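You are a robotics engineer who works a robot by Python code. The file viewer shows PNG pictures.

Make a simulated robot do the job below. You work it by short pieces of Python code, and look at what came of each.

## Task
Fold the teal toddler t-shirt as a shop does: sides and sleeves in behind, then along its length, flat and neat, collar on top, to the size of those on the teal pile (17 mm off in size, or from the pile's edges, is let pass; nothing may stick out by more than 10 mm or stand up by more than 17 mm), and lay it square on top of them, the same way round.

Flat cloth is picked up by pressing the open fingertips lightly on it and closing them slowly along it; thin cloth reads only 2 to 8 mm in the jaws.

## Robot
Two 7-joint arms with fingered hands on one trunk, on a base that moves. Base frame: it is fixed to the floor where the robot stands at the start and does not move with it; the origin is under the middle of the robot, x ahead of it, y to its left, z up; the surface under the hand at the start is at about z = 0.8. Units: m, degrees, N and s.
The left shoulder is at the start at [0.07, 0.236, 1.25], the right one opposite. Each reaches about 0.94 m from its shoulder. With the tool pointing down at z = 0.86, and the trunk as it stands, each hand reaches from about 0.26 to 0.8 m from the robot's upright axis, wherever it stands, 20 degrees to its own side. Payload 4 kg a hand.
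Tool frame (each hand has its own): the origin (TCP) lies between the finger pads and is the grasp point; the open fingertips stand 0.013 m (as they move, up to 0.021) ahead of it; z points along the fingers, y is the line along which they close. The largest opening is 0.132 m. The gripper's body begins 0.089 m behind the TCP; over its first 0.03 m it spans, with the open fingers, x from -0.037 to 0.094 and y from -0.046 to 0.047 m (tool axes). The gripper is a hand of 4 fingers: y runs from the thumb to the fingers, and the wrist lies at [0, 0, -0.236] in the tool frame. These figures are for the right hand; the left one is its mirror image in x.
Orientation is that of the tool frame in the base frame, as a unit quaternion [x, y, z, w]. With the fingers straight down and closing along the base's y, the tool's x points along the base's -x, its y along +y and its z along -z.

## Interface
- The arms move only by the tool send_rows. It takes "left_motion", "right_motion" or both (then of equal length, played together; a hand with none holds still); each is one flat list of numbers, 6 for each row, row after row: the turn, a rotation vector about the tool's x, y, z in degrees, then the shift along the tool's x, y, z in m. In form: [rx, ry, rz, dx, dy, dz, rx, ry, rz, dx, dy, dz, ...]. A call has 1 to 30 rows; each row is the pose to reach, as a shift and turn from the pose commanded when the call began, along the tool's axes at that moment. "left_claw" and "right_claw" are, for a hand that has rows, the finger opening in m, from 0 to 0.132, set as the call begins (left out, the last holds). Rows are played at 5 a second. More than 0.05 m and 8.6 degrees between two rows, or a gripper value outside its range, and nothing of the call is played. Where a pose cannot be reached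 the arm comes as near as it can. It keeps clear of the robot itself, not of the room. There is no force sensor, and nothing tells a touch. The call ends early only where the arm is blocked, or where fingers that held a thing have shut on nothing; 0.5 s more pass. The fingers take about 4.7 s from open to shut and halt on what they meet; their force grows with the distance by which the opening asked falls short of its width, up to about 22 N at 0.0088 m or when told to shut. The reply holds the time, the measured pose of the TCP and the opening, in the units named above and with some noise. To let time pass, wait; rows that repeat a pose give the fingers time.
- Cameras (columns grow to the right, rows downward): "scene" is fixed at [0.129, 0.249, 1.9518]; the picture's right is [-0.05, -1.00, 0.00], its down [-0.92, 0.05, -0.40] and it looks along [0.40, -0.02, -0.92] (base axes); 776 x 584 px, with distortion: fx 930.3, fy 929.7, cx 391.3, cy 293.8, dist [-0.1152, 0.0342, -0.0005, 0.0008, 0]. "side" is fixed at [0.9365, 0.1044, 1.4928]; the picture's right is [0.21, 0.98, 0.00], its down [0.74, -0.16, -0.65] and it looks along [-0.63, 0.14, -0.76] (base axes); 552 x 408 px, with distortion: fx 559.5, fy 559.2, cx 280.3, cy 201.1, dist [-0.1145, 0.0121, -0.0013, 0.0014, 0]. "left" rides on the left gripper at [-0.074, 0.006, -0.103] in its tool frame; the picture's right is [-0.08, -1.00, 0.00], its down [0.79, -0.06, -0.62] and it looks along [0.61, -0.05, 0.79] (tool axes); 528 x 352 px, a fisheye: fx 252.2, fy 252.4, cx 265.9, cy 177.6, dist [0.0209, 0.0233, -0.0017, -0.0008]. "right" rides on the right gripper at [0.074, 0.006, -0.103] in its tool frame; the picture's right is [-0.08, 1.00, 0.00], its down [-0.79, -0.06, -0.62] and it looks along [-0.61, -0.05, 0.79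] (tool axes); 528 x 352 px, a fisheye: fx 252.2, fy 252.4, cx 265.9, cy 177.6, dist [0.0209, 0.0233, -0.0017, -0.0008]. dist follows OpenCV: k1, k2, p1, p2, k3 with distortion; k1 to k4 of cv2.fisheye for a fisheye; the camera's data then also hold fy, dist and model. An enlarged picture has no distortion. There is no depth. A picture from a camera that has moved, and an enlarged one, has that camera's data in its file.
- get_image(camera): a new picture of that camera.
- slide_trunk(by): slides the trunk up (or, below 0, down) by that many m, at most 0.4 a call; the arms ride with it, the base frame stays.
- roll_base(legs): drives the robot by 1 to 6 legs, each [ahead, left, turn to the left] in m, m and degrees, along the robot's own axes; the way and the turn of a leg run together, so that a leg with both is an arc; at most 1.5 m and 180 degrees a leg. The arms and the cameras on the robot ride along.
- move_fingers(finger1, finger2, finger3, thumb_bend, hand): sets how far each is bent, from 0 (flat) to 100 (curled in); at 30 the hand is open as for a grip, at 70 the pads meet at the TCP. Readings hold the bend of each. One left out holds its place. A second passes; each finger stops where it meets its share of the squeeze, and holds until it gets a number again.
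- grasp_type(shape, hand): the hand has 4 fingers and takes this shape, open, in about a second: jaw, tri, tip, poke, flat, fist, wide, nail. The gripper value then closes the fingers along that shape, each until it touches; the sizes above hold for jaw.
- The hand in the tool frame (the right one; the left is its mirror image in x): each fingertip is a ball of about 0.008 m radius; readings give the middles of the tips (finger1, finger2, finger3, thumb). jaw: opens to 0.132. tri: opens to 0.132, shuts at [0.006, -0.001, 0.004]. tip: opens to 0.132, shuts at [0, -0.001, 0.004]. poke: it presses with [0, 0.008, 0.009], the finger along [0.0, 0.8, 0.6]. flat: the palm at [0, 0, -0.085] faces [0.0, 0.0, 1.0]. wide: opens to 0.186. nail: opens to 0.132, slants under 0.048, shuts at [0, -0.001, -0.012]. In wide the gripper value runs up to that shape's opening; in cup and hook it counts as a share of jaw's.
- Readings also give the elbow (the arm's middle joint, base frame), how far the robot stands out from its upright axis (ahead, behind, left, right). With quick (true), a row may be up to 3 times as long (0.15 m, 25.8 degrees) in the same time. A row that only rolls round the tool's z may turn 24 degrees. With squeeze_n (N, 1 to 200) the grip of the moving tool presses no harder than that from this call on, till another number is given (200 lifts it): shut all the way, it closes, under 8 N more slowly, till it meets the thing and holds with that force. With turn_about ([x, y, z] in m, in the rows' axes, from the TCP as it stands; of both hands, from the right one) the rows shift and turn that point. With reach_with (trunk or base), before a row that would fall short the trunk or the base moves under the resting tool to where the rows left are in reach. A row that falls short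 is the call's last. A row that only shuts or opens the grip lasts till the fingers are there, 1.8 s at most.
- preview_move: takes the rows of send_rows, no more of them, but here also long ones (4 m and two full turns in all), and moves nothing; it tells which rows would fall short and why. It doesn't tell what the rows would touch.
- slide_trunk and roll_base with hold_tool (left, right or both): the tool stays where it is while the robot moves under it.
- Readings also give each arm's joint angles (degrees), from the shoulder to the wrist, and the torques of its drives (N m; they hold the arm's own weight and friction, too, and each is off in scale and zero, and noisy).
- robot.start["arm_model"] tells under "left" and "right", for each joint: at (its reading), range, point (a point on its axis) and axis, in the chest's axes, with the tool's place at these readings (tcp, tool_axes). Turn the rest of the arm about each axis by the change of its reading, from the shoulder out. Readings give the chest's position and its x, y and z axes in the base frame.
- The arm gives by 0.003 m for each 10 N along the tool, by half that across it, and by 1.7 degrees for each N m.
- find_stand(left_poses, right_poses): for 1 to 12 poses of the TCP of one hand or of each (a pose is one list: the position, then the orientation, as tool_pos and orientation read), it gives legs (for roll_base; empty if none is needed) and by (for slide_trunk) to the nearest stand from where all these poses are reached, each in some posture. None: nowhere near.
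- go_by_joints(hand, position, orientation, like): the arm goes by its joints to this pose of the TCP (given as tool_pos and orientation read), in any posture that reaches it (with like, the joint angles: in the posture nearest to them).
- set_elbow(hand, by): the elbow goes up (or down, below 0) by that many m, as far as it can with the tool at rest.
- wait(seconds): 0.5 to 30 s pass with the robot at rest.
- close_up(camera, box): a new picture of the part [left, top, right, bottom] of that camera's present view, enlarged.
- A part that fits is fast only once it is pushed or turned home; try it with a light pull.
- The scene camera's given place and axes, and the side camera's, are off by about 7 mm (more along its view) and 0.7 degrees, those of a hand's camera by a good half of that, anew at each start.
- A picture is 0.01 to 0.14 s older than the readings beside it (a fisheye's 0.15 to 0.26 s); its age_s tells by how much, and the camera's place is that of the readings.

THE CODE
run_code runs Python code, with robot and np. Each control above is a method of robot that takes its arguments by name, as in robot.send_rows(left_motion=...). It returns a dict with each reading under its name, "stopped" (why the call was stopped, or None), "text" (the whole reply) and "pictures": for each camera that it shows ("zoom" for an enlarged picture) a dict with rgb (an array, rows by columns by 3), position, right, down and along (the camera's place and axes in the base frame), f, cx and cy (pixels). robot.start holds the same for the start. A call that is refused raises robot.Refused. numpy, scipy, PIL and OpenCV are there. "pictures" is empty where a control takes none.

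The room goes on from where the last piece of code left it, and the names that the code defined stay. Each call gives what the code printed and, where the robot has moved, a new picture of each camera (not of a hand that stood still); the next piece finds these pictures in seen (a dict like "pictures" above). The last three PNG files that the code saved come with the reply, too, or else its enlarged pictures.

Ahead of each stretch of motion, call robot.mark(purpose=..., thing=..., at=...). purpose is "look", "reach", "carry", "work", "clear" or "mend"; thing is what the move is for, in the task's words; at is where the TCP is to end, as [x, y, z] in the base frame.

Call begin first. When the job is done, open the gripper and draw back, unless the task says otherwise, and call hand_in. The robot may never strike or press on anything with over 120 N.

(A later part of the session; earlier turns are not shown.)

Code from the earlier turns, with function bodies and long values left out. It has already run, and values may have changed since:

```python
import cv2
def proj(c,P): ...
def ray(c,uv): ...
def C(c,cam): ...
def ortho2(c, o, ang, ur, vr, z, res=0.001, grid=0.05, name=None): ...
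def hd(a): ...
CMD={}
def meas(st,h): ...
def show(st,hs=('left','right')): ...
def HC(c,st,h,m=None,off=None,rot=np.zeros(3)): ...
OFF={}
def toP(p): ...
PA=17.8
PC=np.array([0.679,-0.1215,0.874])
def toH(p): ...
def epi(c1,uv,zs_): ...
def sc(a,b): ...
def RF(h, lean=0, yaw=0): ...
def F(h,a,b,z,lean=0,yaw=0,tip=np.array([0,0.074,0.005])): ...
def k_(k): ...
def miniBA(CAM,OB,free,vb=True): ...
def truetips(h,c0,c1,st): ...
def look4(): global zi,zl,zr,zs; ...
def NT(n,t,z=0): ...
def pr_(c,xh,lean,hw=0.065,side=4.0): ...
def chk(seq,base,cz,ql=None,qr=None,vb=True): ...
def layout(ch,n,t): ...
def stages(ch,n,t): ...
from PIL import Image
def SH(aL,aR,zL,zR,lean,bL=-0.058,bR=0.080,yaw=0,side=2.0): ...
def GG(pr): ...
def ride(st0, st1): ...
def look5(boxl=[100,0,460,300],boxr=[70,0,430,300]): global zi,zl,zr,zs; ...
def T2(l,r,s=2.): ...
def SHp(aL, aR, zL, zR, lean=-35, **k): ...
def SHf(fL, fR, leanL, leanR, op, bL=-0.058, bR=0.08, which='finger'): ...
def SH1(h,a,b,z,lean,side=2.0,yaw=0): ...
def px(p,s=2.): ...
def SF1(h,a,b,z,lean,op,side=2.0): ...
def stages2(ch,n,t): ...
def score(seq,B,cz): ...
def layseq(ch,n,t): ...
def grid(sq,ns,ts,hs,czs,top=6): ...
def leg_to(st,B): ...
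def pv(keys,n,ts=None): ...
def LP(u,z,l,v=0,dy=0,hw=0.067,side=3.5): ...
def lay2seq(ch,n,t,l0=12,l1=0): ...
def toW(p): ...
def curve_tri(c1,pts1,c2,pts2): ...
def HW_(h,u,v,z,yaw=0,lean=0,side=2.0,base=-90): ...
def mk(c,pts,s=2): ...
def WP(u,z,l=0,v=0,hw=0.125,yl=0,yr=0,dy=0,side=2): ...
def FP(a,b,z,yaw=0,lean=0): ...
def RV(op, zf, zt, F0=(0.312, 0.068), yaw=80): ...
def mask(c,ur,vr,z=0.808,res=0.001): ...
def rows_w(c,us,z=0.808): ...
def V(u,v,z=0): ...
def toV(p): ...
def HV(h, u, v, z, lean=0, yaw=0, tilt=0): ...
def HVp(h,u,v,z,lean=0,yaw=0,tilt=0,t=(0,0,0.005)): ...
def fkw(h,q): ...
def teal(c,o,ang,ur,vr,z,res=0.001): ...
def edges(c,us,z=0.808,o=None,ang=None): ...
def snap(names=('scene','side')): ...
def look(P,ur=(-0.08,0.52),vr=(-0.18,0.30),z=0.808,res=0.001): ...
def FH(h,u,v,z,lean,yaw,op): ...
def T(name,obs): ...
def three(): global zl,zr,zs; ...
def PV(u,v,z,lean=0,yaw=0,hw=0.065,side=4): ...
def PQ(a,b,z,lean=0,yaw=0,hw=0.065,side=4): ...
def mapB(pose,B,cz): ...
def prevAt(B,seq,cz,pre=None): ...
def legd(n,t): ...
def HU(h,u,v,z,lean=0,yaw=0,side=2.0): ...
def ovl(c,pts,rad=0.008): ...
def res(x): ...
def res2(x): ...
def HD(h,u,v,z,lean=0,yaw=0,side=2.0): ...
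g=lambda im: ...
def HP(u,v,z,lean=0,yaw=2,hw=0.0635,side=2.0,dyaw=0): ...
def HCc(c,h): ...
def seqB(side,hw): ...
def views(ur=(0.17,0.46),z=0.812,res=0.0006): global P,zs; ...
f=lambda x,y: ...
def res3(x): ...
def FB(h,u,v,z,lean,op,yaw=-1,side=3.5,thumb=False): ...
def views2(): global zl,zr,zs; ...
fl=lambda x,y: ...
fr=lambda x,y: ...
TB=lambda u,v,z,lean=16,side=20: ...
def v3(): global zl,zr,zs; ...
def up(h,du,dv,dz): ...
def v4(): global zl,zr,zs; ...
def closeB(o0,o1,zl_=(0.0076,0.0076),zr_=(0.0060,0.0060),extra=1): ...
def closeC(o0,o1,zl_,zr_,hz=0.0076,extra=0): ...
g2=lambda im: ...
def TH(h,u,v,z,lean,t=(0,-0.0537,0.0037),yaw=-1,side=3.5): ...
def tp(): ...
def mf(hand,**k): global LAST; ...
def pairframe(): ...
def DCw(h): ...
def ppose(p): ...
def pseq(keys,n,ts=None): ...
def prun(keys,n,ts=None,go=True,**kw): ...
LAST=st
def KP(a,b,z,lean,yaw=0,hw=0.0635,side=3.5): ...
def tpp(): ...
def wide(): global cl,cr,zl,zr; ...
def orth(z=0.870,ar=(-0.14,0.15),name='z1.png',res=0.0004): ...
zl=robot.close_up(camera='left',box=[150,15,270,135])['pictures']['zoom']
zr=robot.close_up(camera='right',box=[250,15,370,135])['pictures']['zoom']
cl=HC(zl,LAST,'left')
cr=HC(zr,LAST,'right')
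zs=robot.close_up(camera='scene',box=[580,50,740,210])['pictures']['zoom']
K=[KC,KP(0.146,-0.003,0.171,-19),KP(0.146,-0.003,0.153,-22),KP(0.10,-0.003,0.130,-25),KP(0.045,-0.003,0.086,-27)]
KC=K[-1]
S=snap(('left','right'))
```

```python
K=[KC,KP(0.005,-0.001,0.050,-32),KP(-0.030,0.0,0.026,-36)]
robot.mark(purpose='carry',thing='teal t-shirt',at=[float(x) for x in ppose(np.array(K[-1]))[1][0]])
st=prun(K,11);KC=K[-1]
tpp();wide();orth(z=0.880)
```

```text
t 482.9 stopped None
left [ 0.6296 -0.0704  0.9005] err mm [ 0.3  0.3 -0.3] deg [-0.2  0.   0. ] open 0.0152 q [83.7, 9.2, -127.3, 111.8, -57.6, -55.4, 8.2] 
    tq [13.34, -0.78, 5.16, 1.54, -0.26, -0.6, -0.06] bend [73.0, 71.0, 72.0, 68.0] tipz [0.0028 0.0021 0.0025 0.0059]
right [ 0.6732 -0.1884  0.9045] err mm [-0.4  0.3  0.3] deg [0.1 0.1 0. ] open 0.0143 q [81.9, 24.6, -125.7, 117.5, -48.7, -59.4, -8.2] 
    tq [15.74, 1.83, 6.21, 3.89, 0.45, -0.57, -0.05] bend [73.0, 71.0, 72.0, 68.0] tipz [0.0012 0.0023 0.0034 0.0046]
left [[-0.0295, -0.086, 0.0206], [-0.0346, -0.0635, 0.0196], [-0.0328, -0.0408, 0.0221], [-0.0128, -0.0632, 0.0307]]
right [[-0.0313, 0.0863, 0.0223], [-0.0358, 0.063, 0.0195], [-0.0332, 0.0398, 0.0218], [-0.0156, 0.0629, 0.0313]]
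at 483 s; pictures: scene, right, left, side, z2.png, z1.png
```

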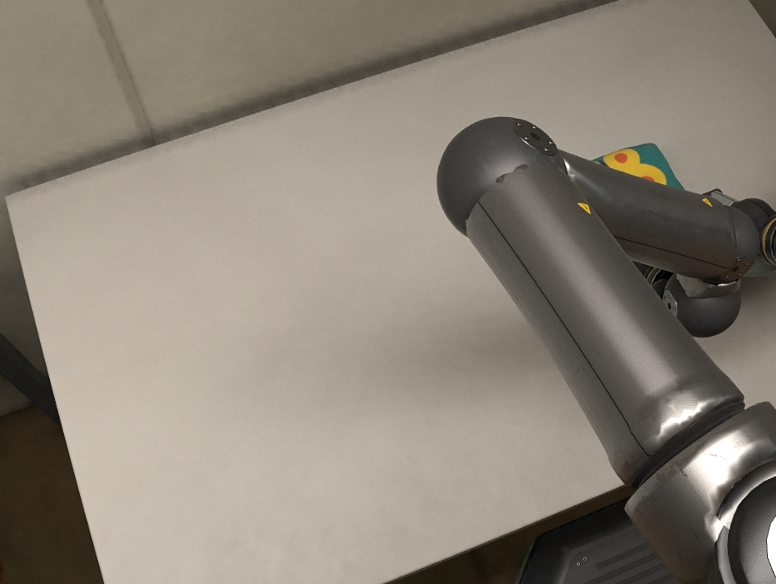

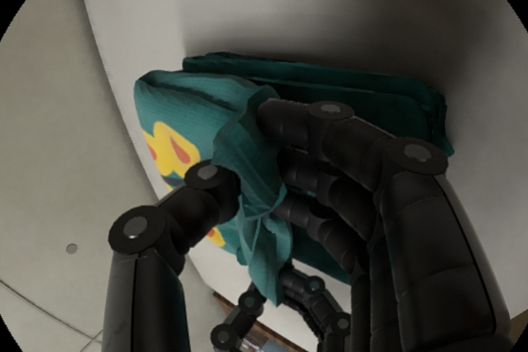

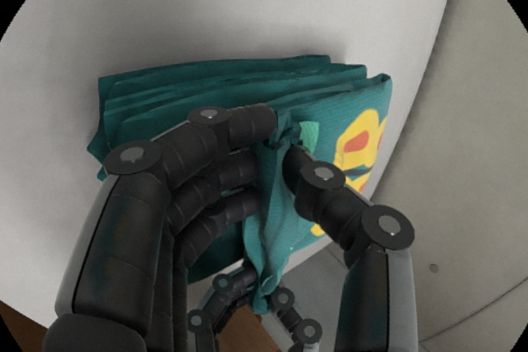

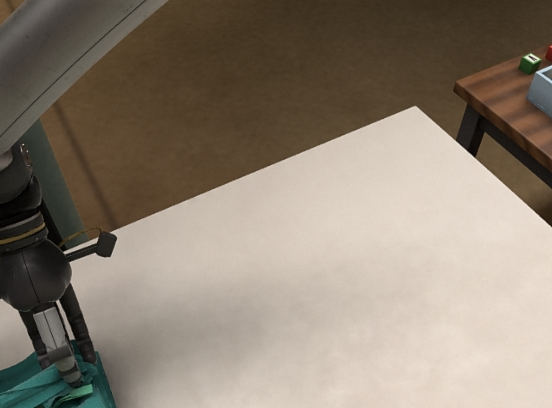

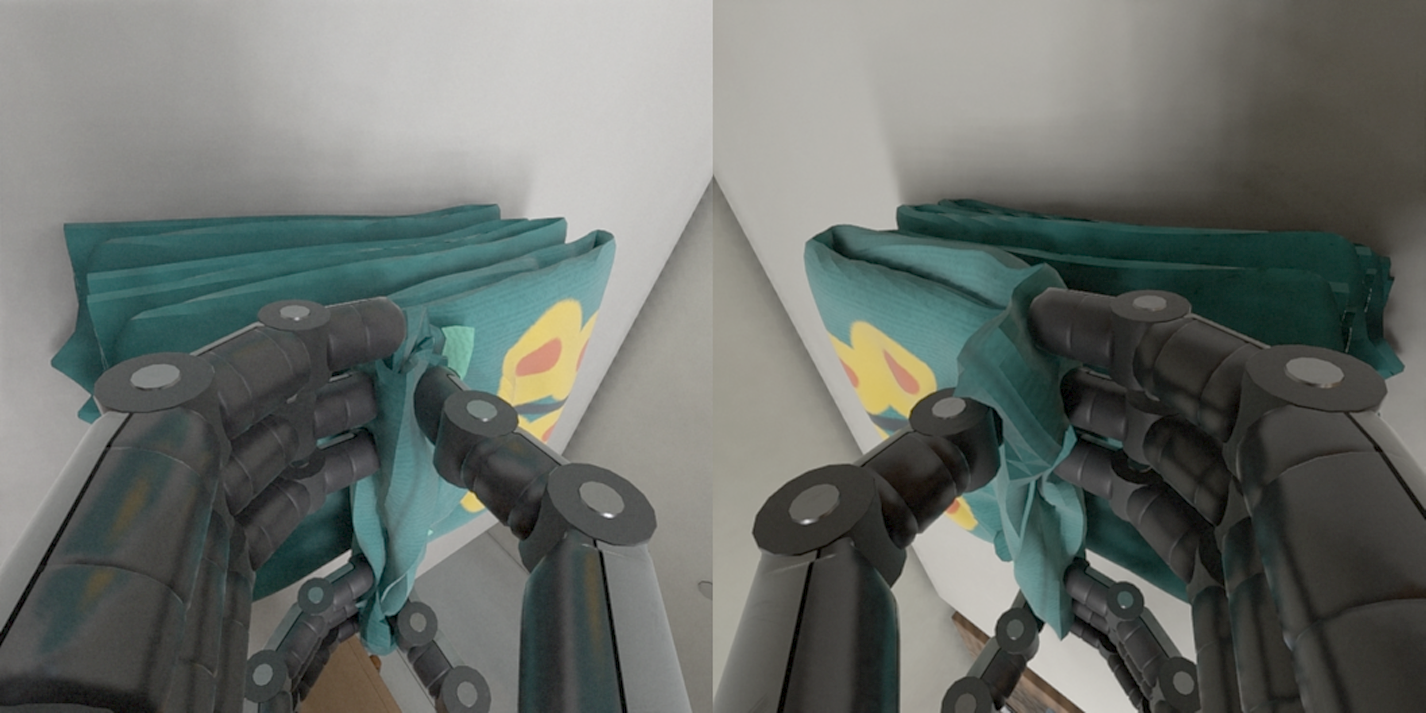

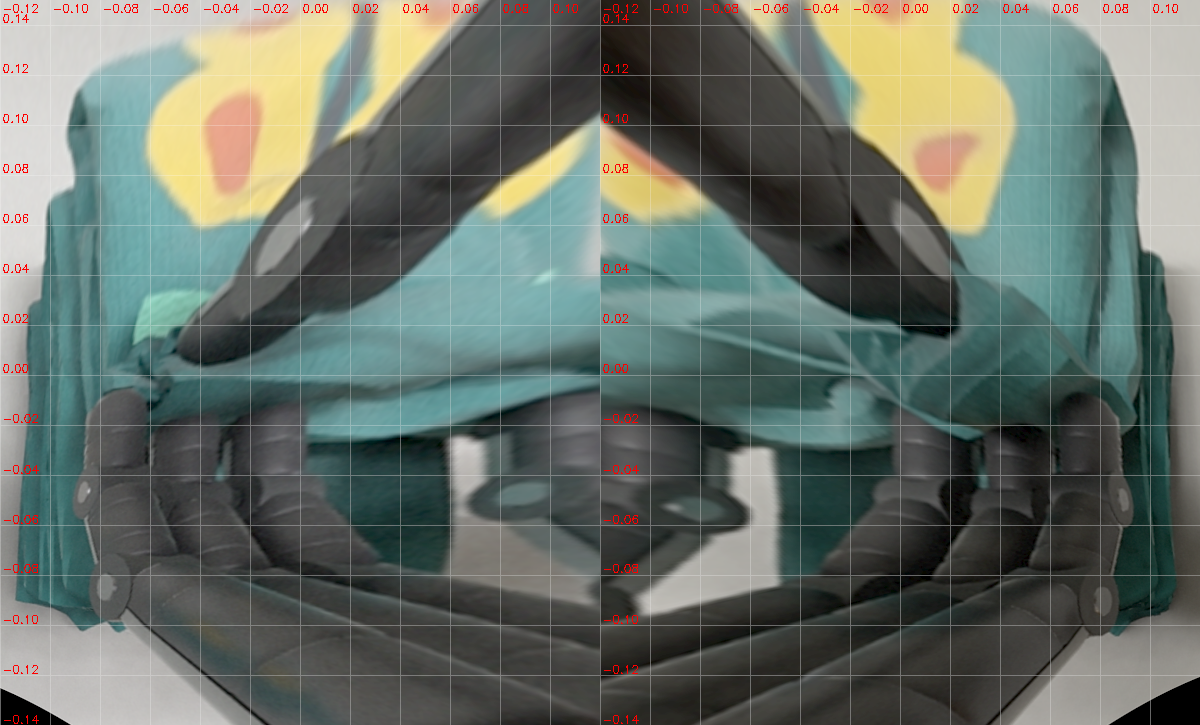

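```python
def sidev(c,b,ar=(-0.13,0.15),zr_=(-0.075,0.05),res=0.0003):
    A,Z=np.meshgrid(np.arange(ar[0],ar[1],res),np.arange(zr_[1],zr_[0],-res))
    P=PC+A[...,None]*hd(PA)+b*hd(PA-90)+Z[...,None]*np.array([0,0,1.])
    uv=proj(c,P).astype(np.float32);im=g(cv2.remap(np.ascontiguousarray(c['rgb']),uv[...,0],uv[...,1],cv2.INTER_CUBIC));ov=im.copy()
    As=np.arange(np.ceil(ar[0]/0.02)*0.02,ar[1],0.02);Zs=np.arange(np.ceil(zr_[0]/0.02)*0.02,zr_[1],0.02)
    for a in As: q=int((a-ar[0])/res);cv2.line(ov,(q,0),(q,im.shape[0]),(255,255,255),1)
    for z in Zs: q=int((zr_[1]-z)/res);cv2.line(ov,(0,q),(im.shape[1],q),(255,255,255),1)
    im=cv2.addWeighted(im,0.75,ov,0.25,0)
    for a in As: cv2.putText(im,'%.2f'%a,(int((a-ar[0])/res)+2,12),0,0.38,(255,0,0),1)
    for z in Zs: cv2.putText(im,'%.2f'%z,(2,int((zr_[1]-z)/res)-2),0,0.38,(255,0,0),1)
    return im
zl=robot.close_up(camera='left',box=[270,35,410,175])['pictures']['zoom']
zr=robot.close_up(camera='right',box=[120,35,260,175])['pictures']['zoom']
cl=HC(zl,LAST,'left');cr=HC(zr,LAST,'right')
print(toP(cl['position']),toP(cr['position']))
Image.fromarray(g(np.hstack([zl['rgb'],zr['rgb']]))).save('z2.png')
zs=robot.close_up(camera='scene',box=[580,120,710,220])['pictures']['zoom']
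Image.fromarray(np.hstack([g(ortho2(C(zs,'scene'),PC,PA,(0.0,0.16),(-0.02,0.13),0.874+0.012,0.0003,0.02))])).save('z1.png')
zd=robot.close_up(camera='side',box=[0,310,140,408])['pictures']['zoom']
Image.fromarray(np.hstack([g(zs['rgb'])[:408,:776],g(zd['rgb'])])).save('z3.png')
```

```text
[-0.0881 -0.141   0.102 ] [-0.0874  0.1379  0.0999]
Traceback (most recent call last):
  File "code261", line 20, in <module>
    Image.fromarray(np.hstack([g(zs['rgb'])[:408,:776],g(zd['rgb'])])).save('z3.png')
                    ~~~~~~~~~^^^^^^^^^^^^^^^^^^^^^^^^^^^^^^^^^^^^^^^^
ValueError: all the input array dimensions except for the concatenation axis must match exactly, but along dimension 0, the array at index 0 has size 408 and the array at index 1 has size 411
at 483 s; pictures: z2.png, z1.png
```

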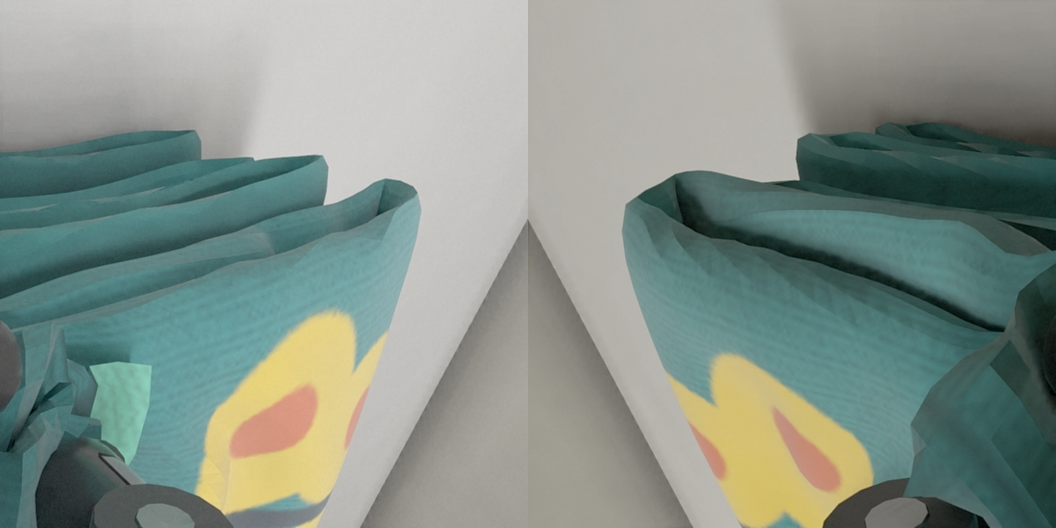

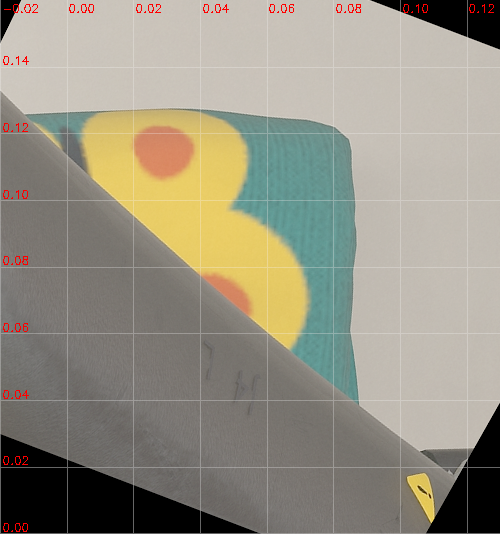

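```python
c0=C(robot.start['pictures']['scene'],'scene')
Image.fromarray(g(robot.start['pictures']['scene']['rgb'])).save('z3.png')
Image.fromarray(np.vstack([sidev(cl,-0.092,ar=(0,0.15)),sidev(cr,0.088,ar=(0,0.15))])).save('z2.png')
Image.fromarray(g(ortho2(c0,[0.6,0.2],18,(-0.25,0.35),(-0.35,0.45),0.806,0.0008,0.05))).save('z1.png')
```

```text
at 483 s; pictures: z3.png, z2.png, z1.png
```

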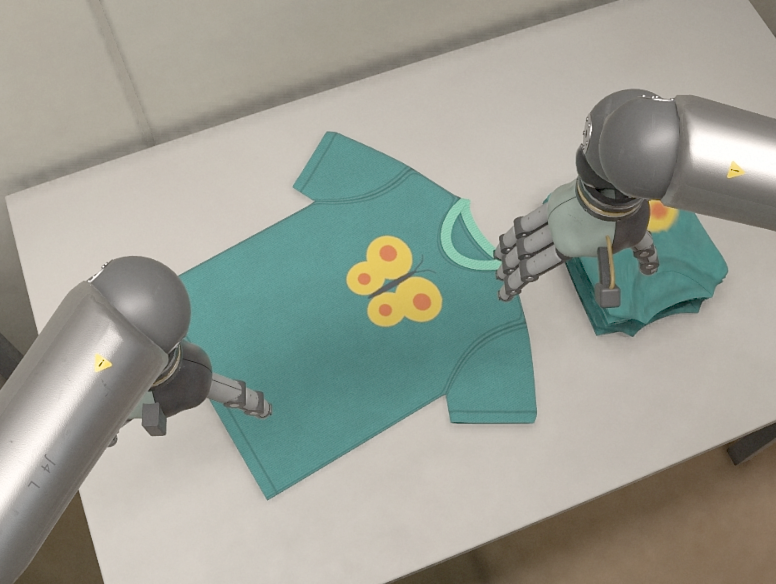

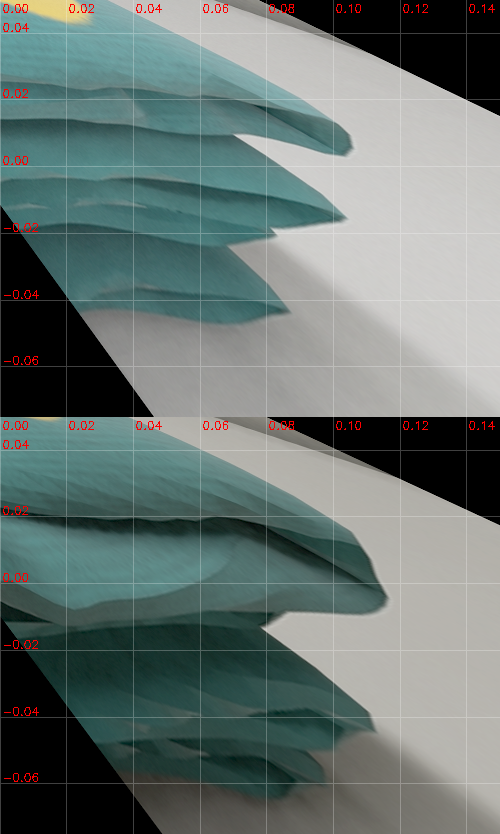

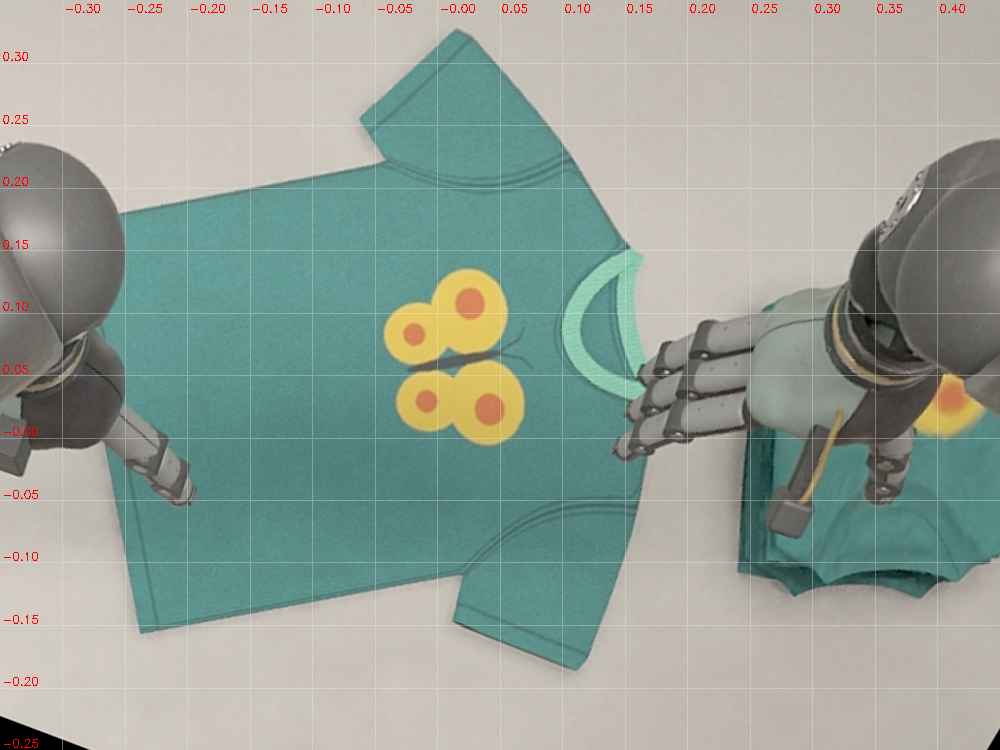

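```python
robot.mark(purpose='clear',thing='teal t-shirt',at=[float(x) for x in CMD['right'][0]])
mf('left',thumb_bend=42);st=mf('right',thumb_bend=42)
show(st);tpp();wide()
zd=robot.close_up(camera='side',box=[0,300,150,408])['pictures']['zoom']
Image.fromarray(g(zd['rgb'])).save('z3.png')
```

```text
t 485.5 stopped None
left [ 0.6295 -0.0704  0.9006] err mm [ 0.2  0.3 -0.2] deg [-0.2  0.   0. ] open 0.0484 q [83.7, 9.3, -127.3, 111.8, -57.7, -55.4, 8.3] 
    tq [13.61, -0.9, 5.32, 1.53, -0.03, -0.91, -0.08] bend [73.0, 76.0, 73.0, 44.0] tipz [ 0.0028 -0.0019  0.002   0.0035]
right [ 0.6731 -0.1887  0.9044] err mm [-0.5  0.   0.2] deg [0.1 0.3 0. ] open 0.0462 q [81.9, 24.6, -125.7, 117.6, -48.7, -59.3, -8.3] 
    tq [16.2, 0.9, 6.71, 3.68, 0.49, -0.57, 0.0] bend [73.0, 76.0, 73.0, 46.0] tipz [ 0.0012 -0.0023  0.0018  0.0039]
left [[-0.0296, -0.086, 0.0207], [-0.0297, -0.0637, 0.0282], [-0.0322, -0.0404, 0.0234], [0.0176, -0.064, 0.0558]]
right [[-0.0314, 0.0866, 0.0222], [-0.0301, 0.0628, 0.0294], [-0.0325, 0.0405, 0.0243], [0.0158, 0.0626, 0.0548]]
at 486 s; pictures: scene, right, left, side, z2.png, z3.png
```

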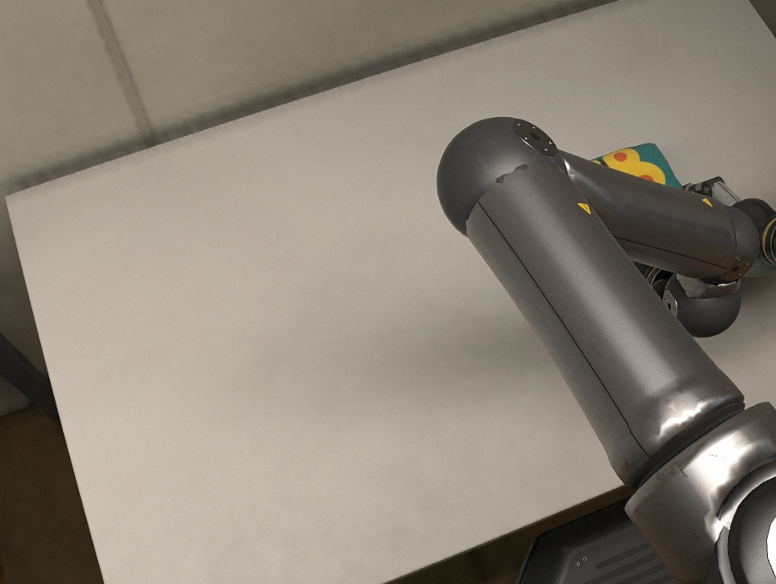

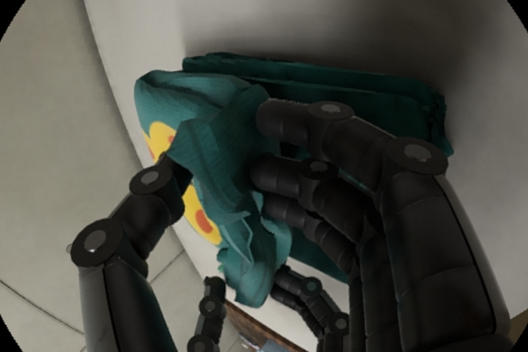

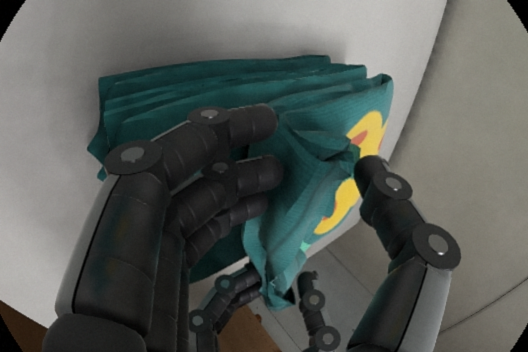

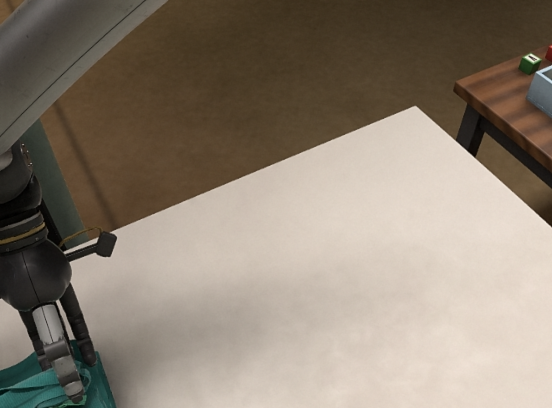

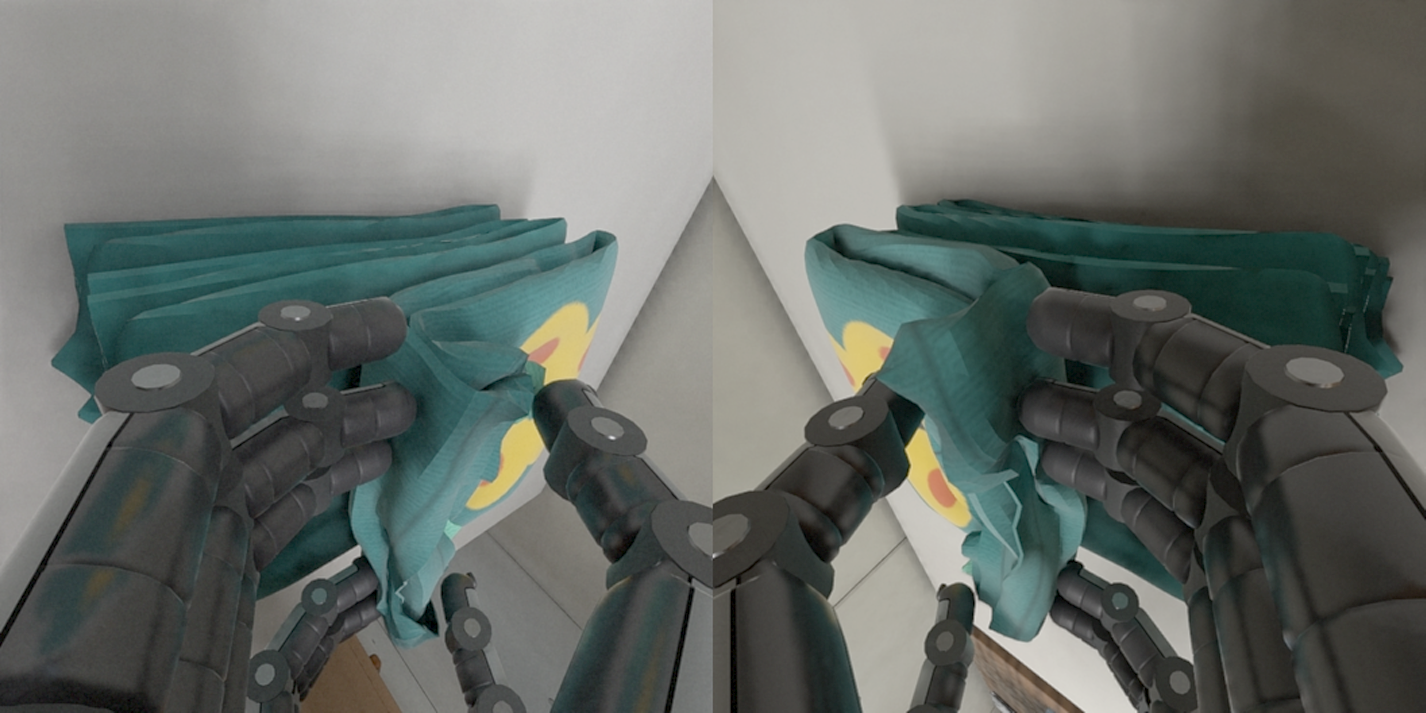

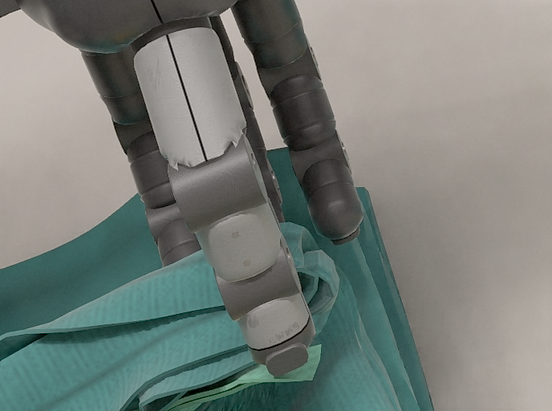

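```python
mf('left',thumb_bend=27);st=mf('right',thumb_bend=27)
tpp();wide()
zd=robot.close_up(camera='side',box=[0,300,150,408])['pictures']['zoom']
Image.fromarray(g(zd['rgb'])).save('z3.png')
Image.fromarray(np.vstack([sidev(cl,-0.064,ar=(-0.08,0.12),zr_=(-0.02,0.09)),sidev(cr,0.063,ar=(-0.08,0.12),zr_=(-0.02,0.09))])).save('z1.png')
```

```text
left [[-0.0296, -0.086, 0.0207], [-0.0297, -0.0637, 0.0282], [-0.0322, -0.0404, 0.0234], [0.0364, -0.0644, 0.0726]]
right [[-0.0314, 0.0865, 0.0222], [-0.03, 0.0627, 0.0294], [-0.0325, 0.0405, 0.0243], [0.0276, 0.063, 0.0607]]
at 488 s; pictures: scene, right, left, side, z2.png, z3.png, z1.png
```

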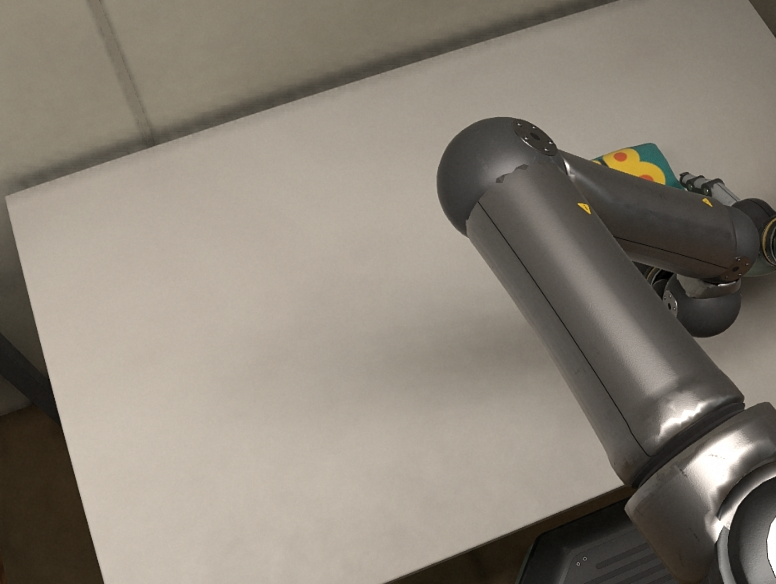

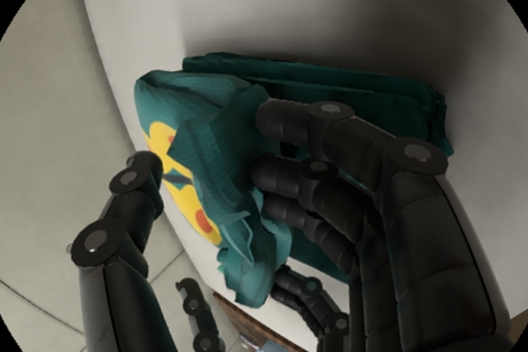

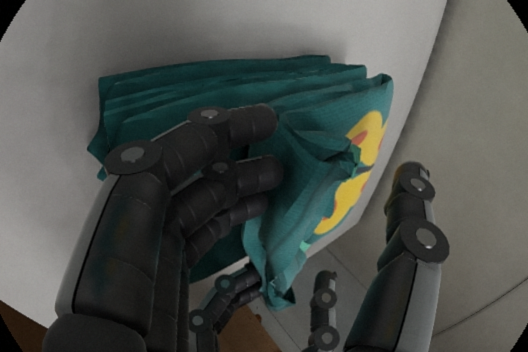

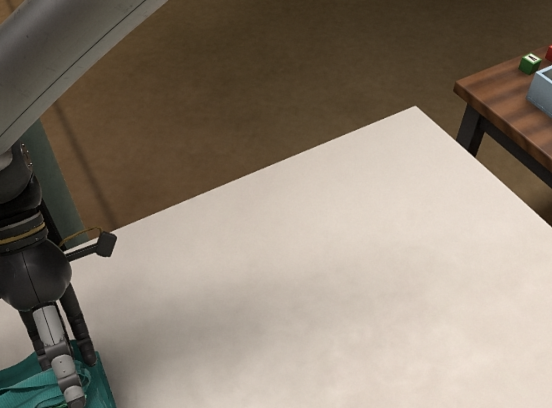

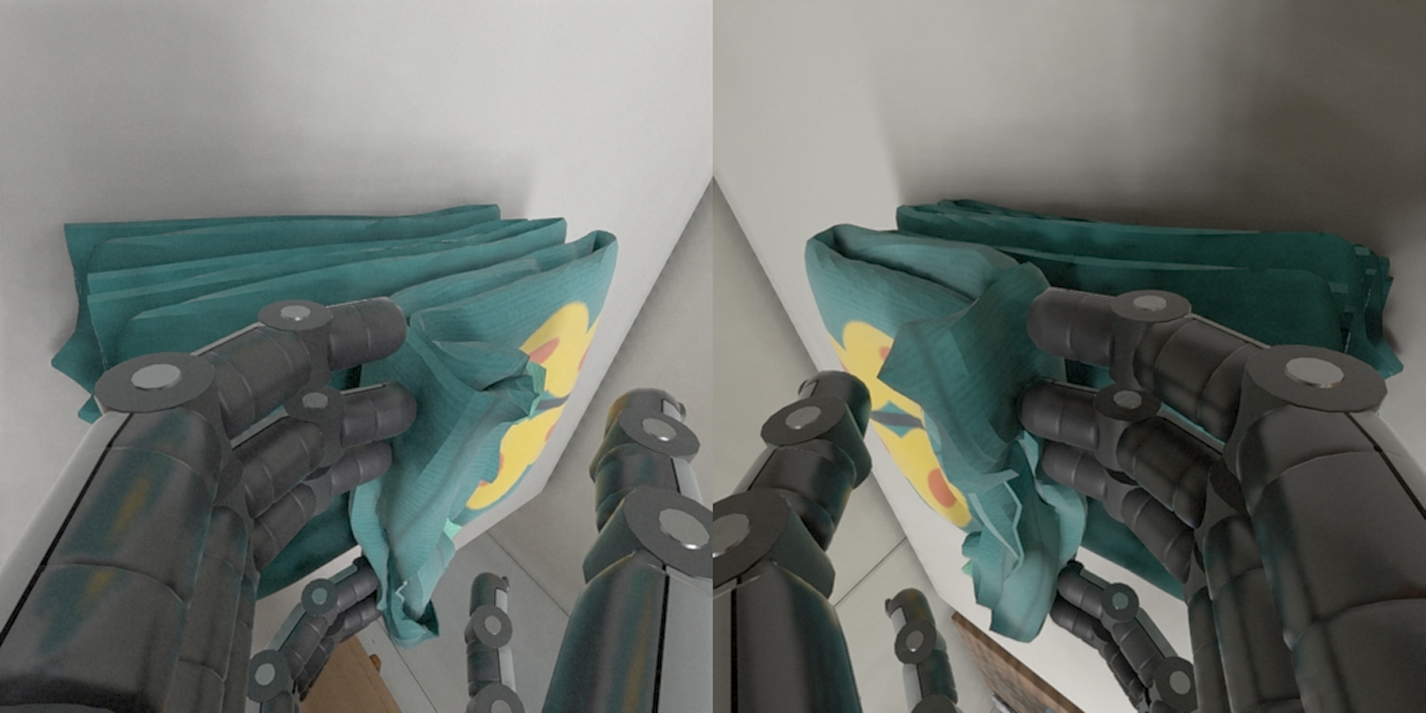

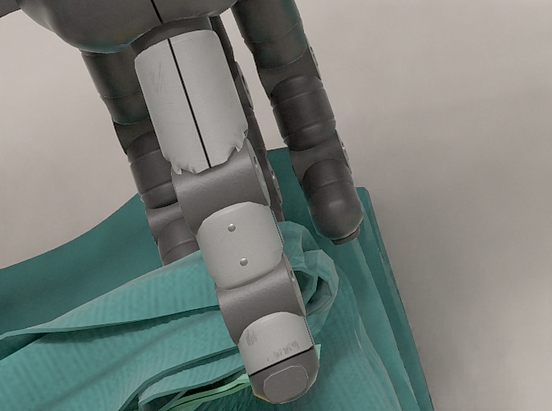

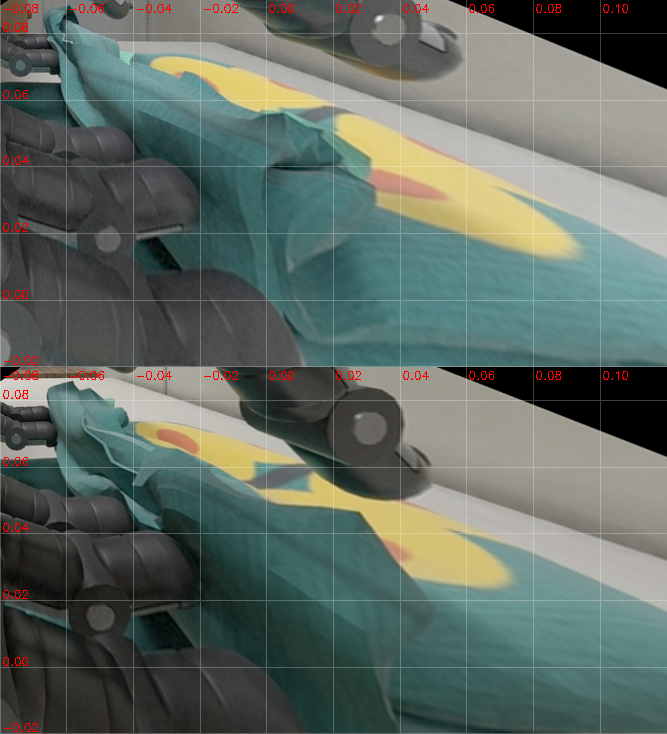

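```python
K=[KC,KP(-0.040,0,0.028,-19),KP(-0.060,0,0.037,-2)]
robot.mark(purpose='work',thing='teal t-shirt, turning the collar end flat',at=[float(x) for x in ppose(np.array(K[-1]))[1][0]])
st=prun(K,10);KC=K[-1]
tpp();wide()
zd=robot.close_up(camera='side',box=[0,300,150,408])['pictures']['zoom']
Image.fromarray(g(zd['rgb'])).save('z3.png')
```

```text
t 490.6 stopped None
left [ 0.6008 -0.0797  0.912 ] err mm [0.  0.2 0.2] deg [0.1 0.  0.2] open 0.0732 q [87.7, 15.4, -117.1, 103.1, -59.8, -10.1, -4.7] 
    tq [14.61, -0.6, 6.29, 0.28, 0.1, -0.02, -0.11] bend [73.0, 76.0, 73.0, 28.0] tipz [ 0.0028 -0.0019  0.002   0.0007]
right [ 0.6438 -0.1971  0.9156] err mm [-1.2  0.8  0.4] deg [0.1 0.3 0.2] open 0.0713 q [86.4, 26.6, -114.9, 107.5, -61.5, -12.0, -11.2] 
    tq [17.37, 0.68, 7.69, 1.96, 0.38, 0.09, -0.01] bend [73.0, 76.0, 73.0, 30.0] tipz [ 0.0012 -0.0023  0.0018  0.0024]
left [[-0.0626, -0.0859, 0.033], [-0.0586, -0.0637, 0.0392], [-0.0633, -0.0404, 0.0365], [0.0225, -0.064, 0.0394]]
right [[-0.0639, 0.0856, 0.0346], [-0.0588, 0.0618, 0.0398], [-0.0638, 0.0396, 0.037], [0.0182, 0.0618, 0.0374]]
at 491 s; pictures: scene, right, left, side, z2.png, z3.png
```

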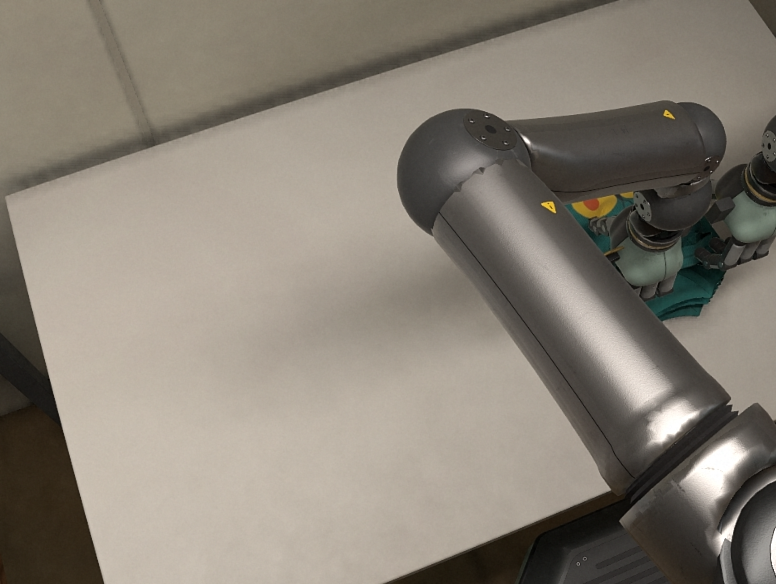

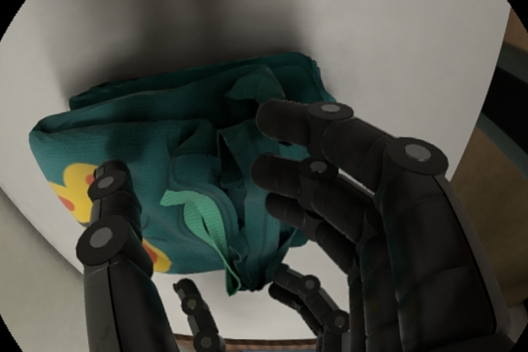

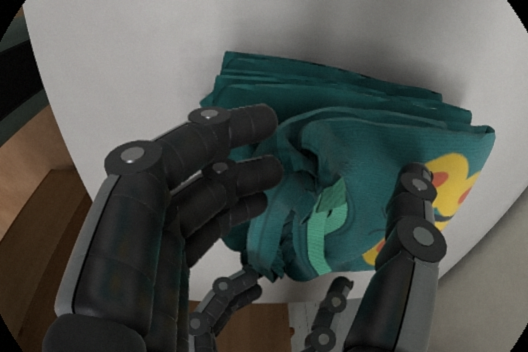

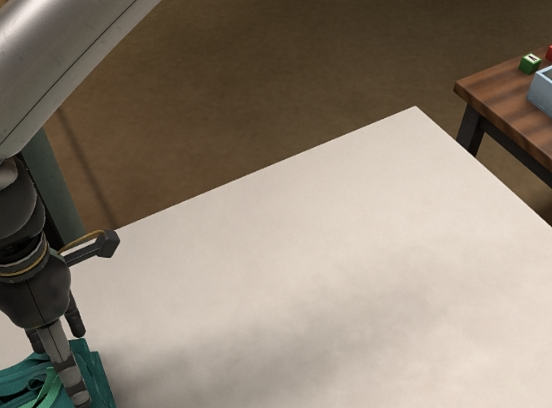

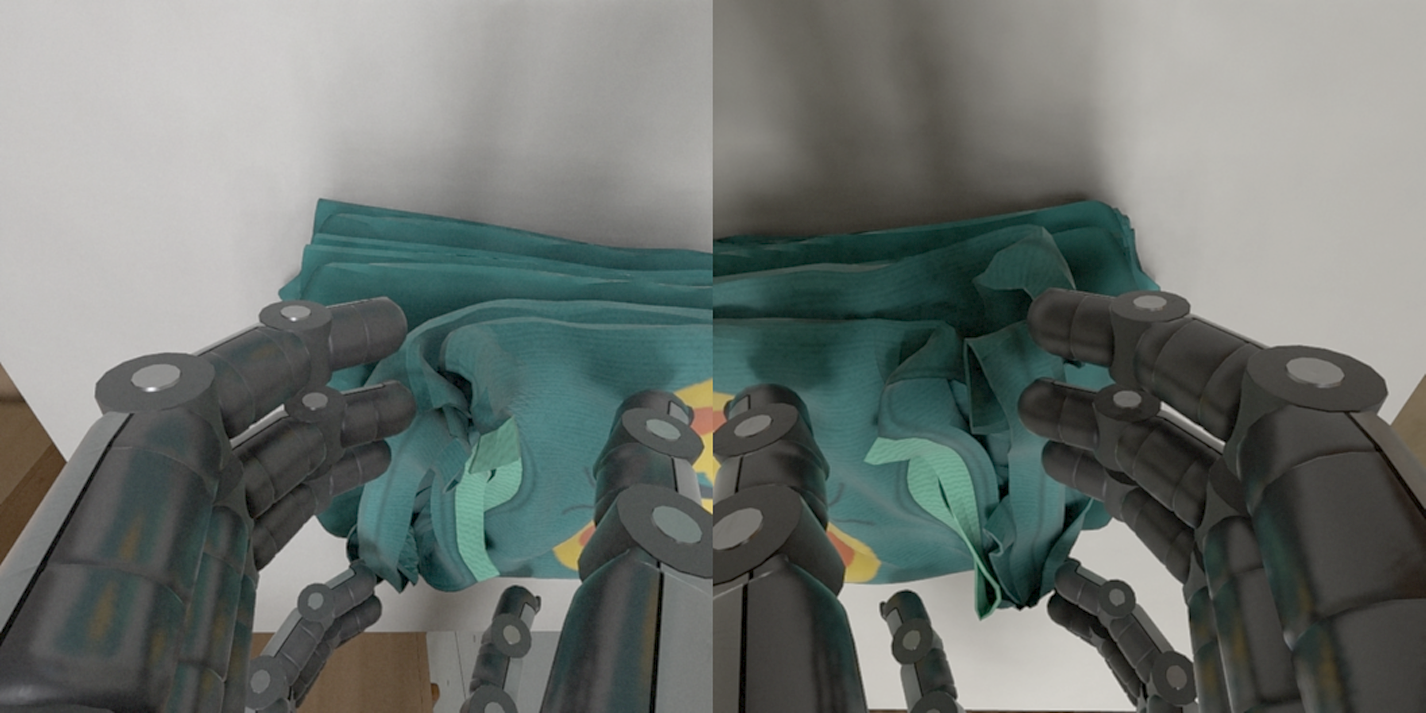

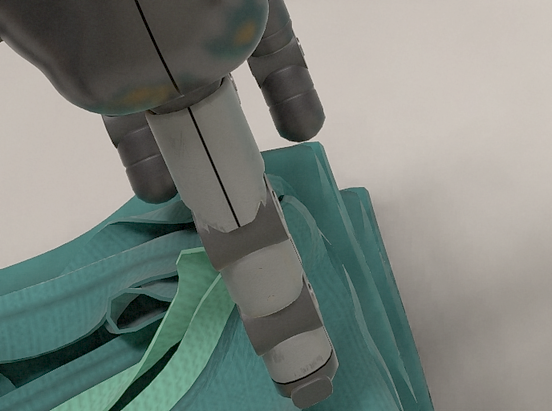

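```python
K=[KC,KP(-0.125,0,0.036,0)]
robot.mark(purpose='work',thing='teal t-shirt, turning the collar end flat',at=[float(x) for x in ppose(np.array(K[-1]))[1][0]])
st=prun(K,9);KC=K[-1]
tpp();wide()
zd=robot.close_up(camera='side',box=[0,300,150,408])['pictures']['zoom']
Image.fromarray(g(zd['rgb'])).save('z3.png')
```

```text
t 493.1 stopped None
left [ 0.5392 -0.0993  0.9108] err mm [0.3 0.4 0. ] deg [-0.1 -0.3  0.1] open 0.0732 q [87.1, 15.7, -118.1, 112.9, -60.2, -14.1, 3.4] 
    tq [13.39, -0.86, 6.16, 1.62, 0.41, 0.1, -0.09] bend [73.0, 76.0, 73.0, 28.0] tipz [ 0.0028 -0.0019  0.002   0.0007]
right [ 0.5825 -0.2178  0.9141] err mm [-0.7 -0.  -0.1] deg [-0.2  0.1  0.1] open 0.0713 q [85.3, 27.3, -115.8, 117.2, -63.1, -16.1, -3.0] 
    tq [16.33, 0.76, 7.1, 2.81, 0.49, -0.04, 0.04] bend [73.0, 76.0, 73.0, 30.0] tipz [ 0.0012 -0.0023  0.0018  0.0024]
left [[-0.1274, -0.0861, 0.0318], [-0.1232, -0.0638, 0.0379], [-0.128, -0.0405, 0.0355], [-0.0422, -0.0641, 0.0357]]
right [[-0.1287, 0.0866, 0.0334], [-0.1234, 0.0628, 0.0382], [-0.1285, 0.0406, 0.0354], [-0.0465, 0.0629, 0.0333]]
at 493 s; pictures: scene, right, left, side, z2.png, z3.png
```

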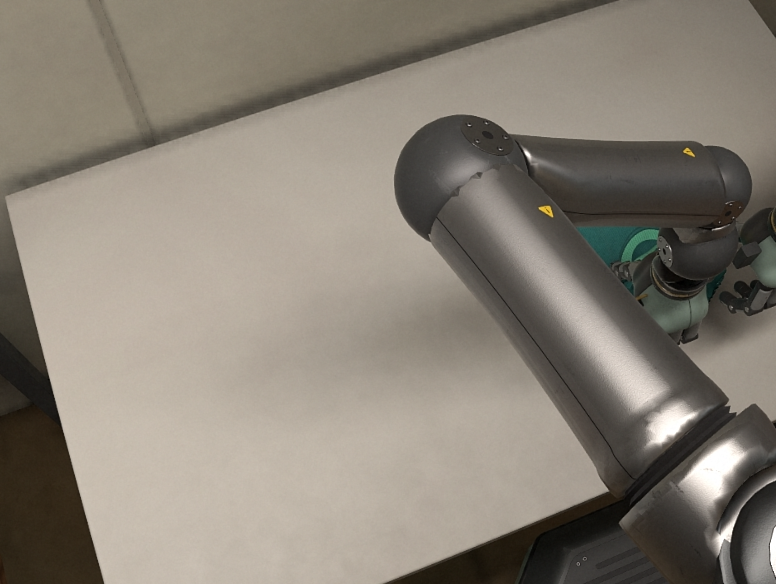

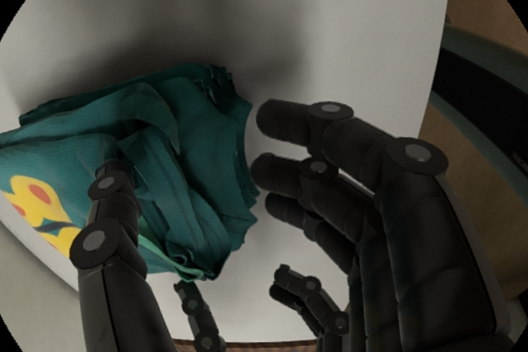

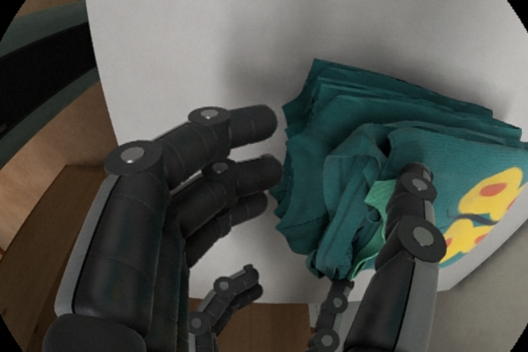

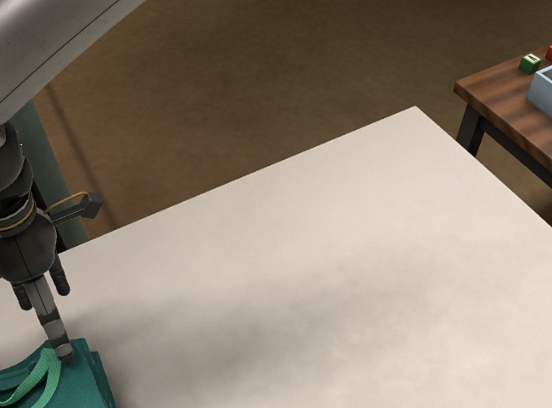

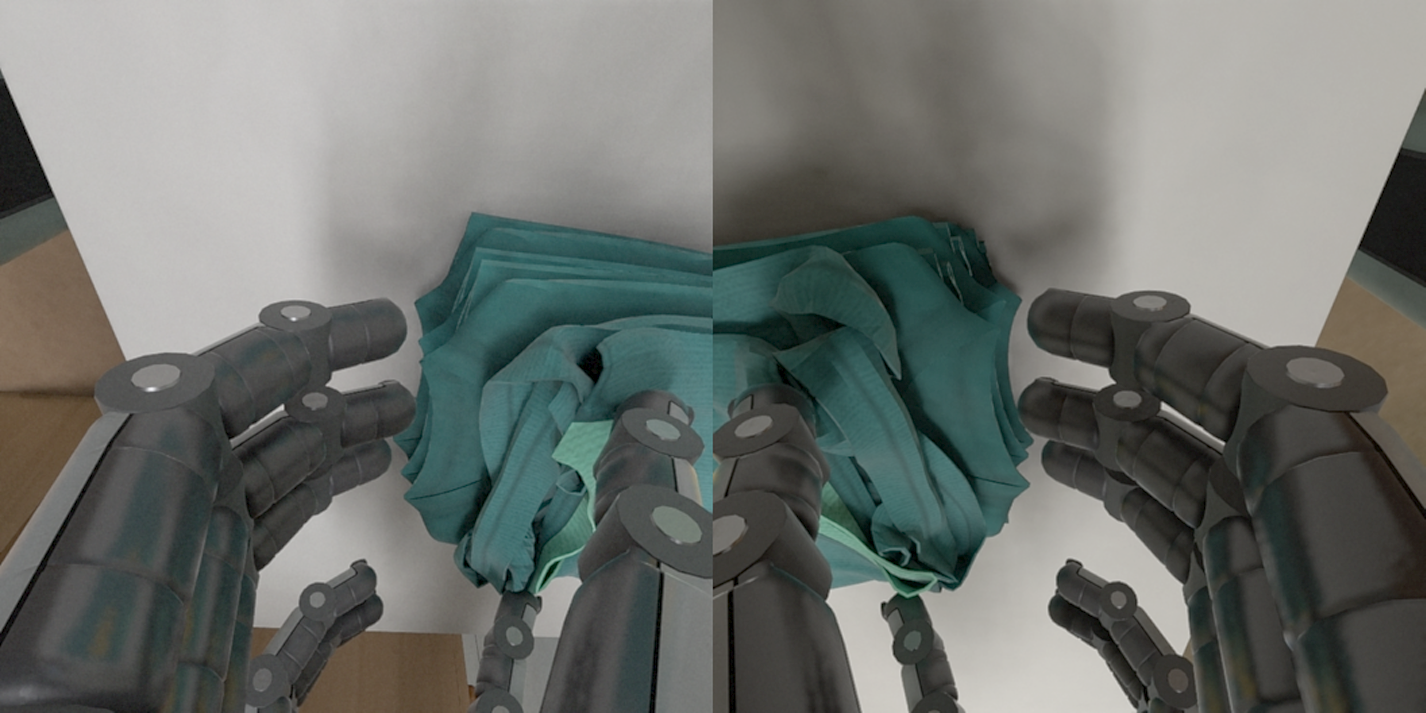

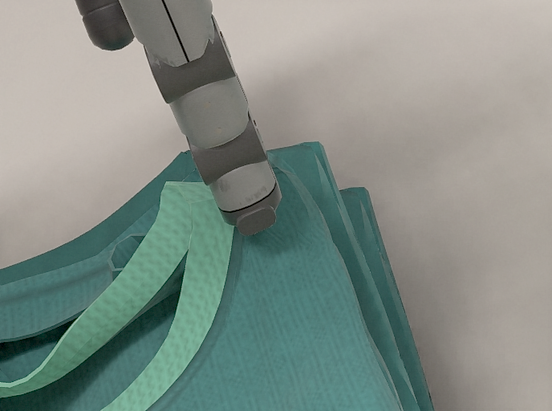

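```python
def near(bl=[270,90,430,300],br=[80,60,260,300],f=1.3):
    global zl,zr,cl,cr
    zl=robot.close_up(camera='left',box=bl)['pictures']['zoom']
    zr=robot.close_up(camera='right',box=br)['pictures']['zoom']
    cl=HC(zl,LAST,'left');cr=HC(zr,LAST,'right')
    Image.fromarray(g(cv2.resize(np.hstack([zl['rgb'],zr['rgb']]),None,fx=f,fy=f,interpolation=cv2.INTER_CUBIC))).save('z2.png')
near([270,100,460,290],[70,70,280,280])
Image.fromarray(np.hstack([g(ortho2(c,PC,PA,(-0.13,0.06),(-0.12,0.12),0.874+0.015,0.0004,0.02)) for c in (cl,cr)])).save('z1.png')
zs=robot.close_up(camera='scene',box=[570,200,740,330])['pictures']['zoom']
Image.fromarray(g(zs['rgb'])).save('z3.png')
```

```text
at 493 s; pictures: z2.png, z1.png, z3.png
```

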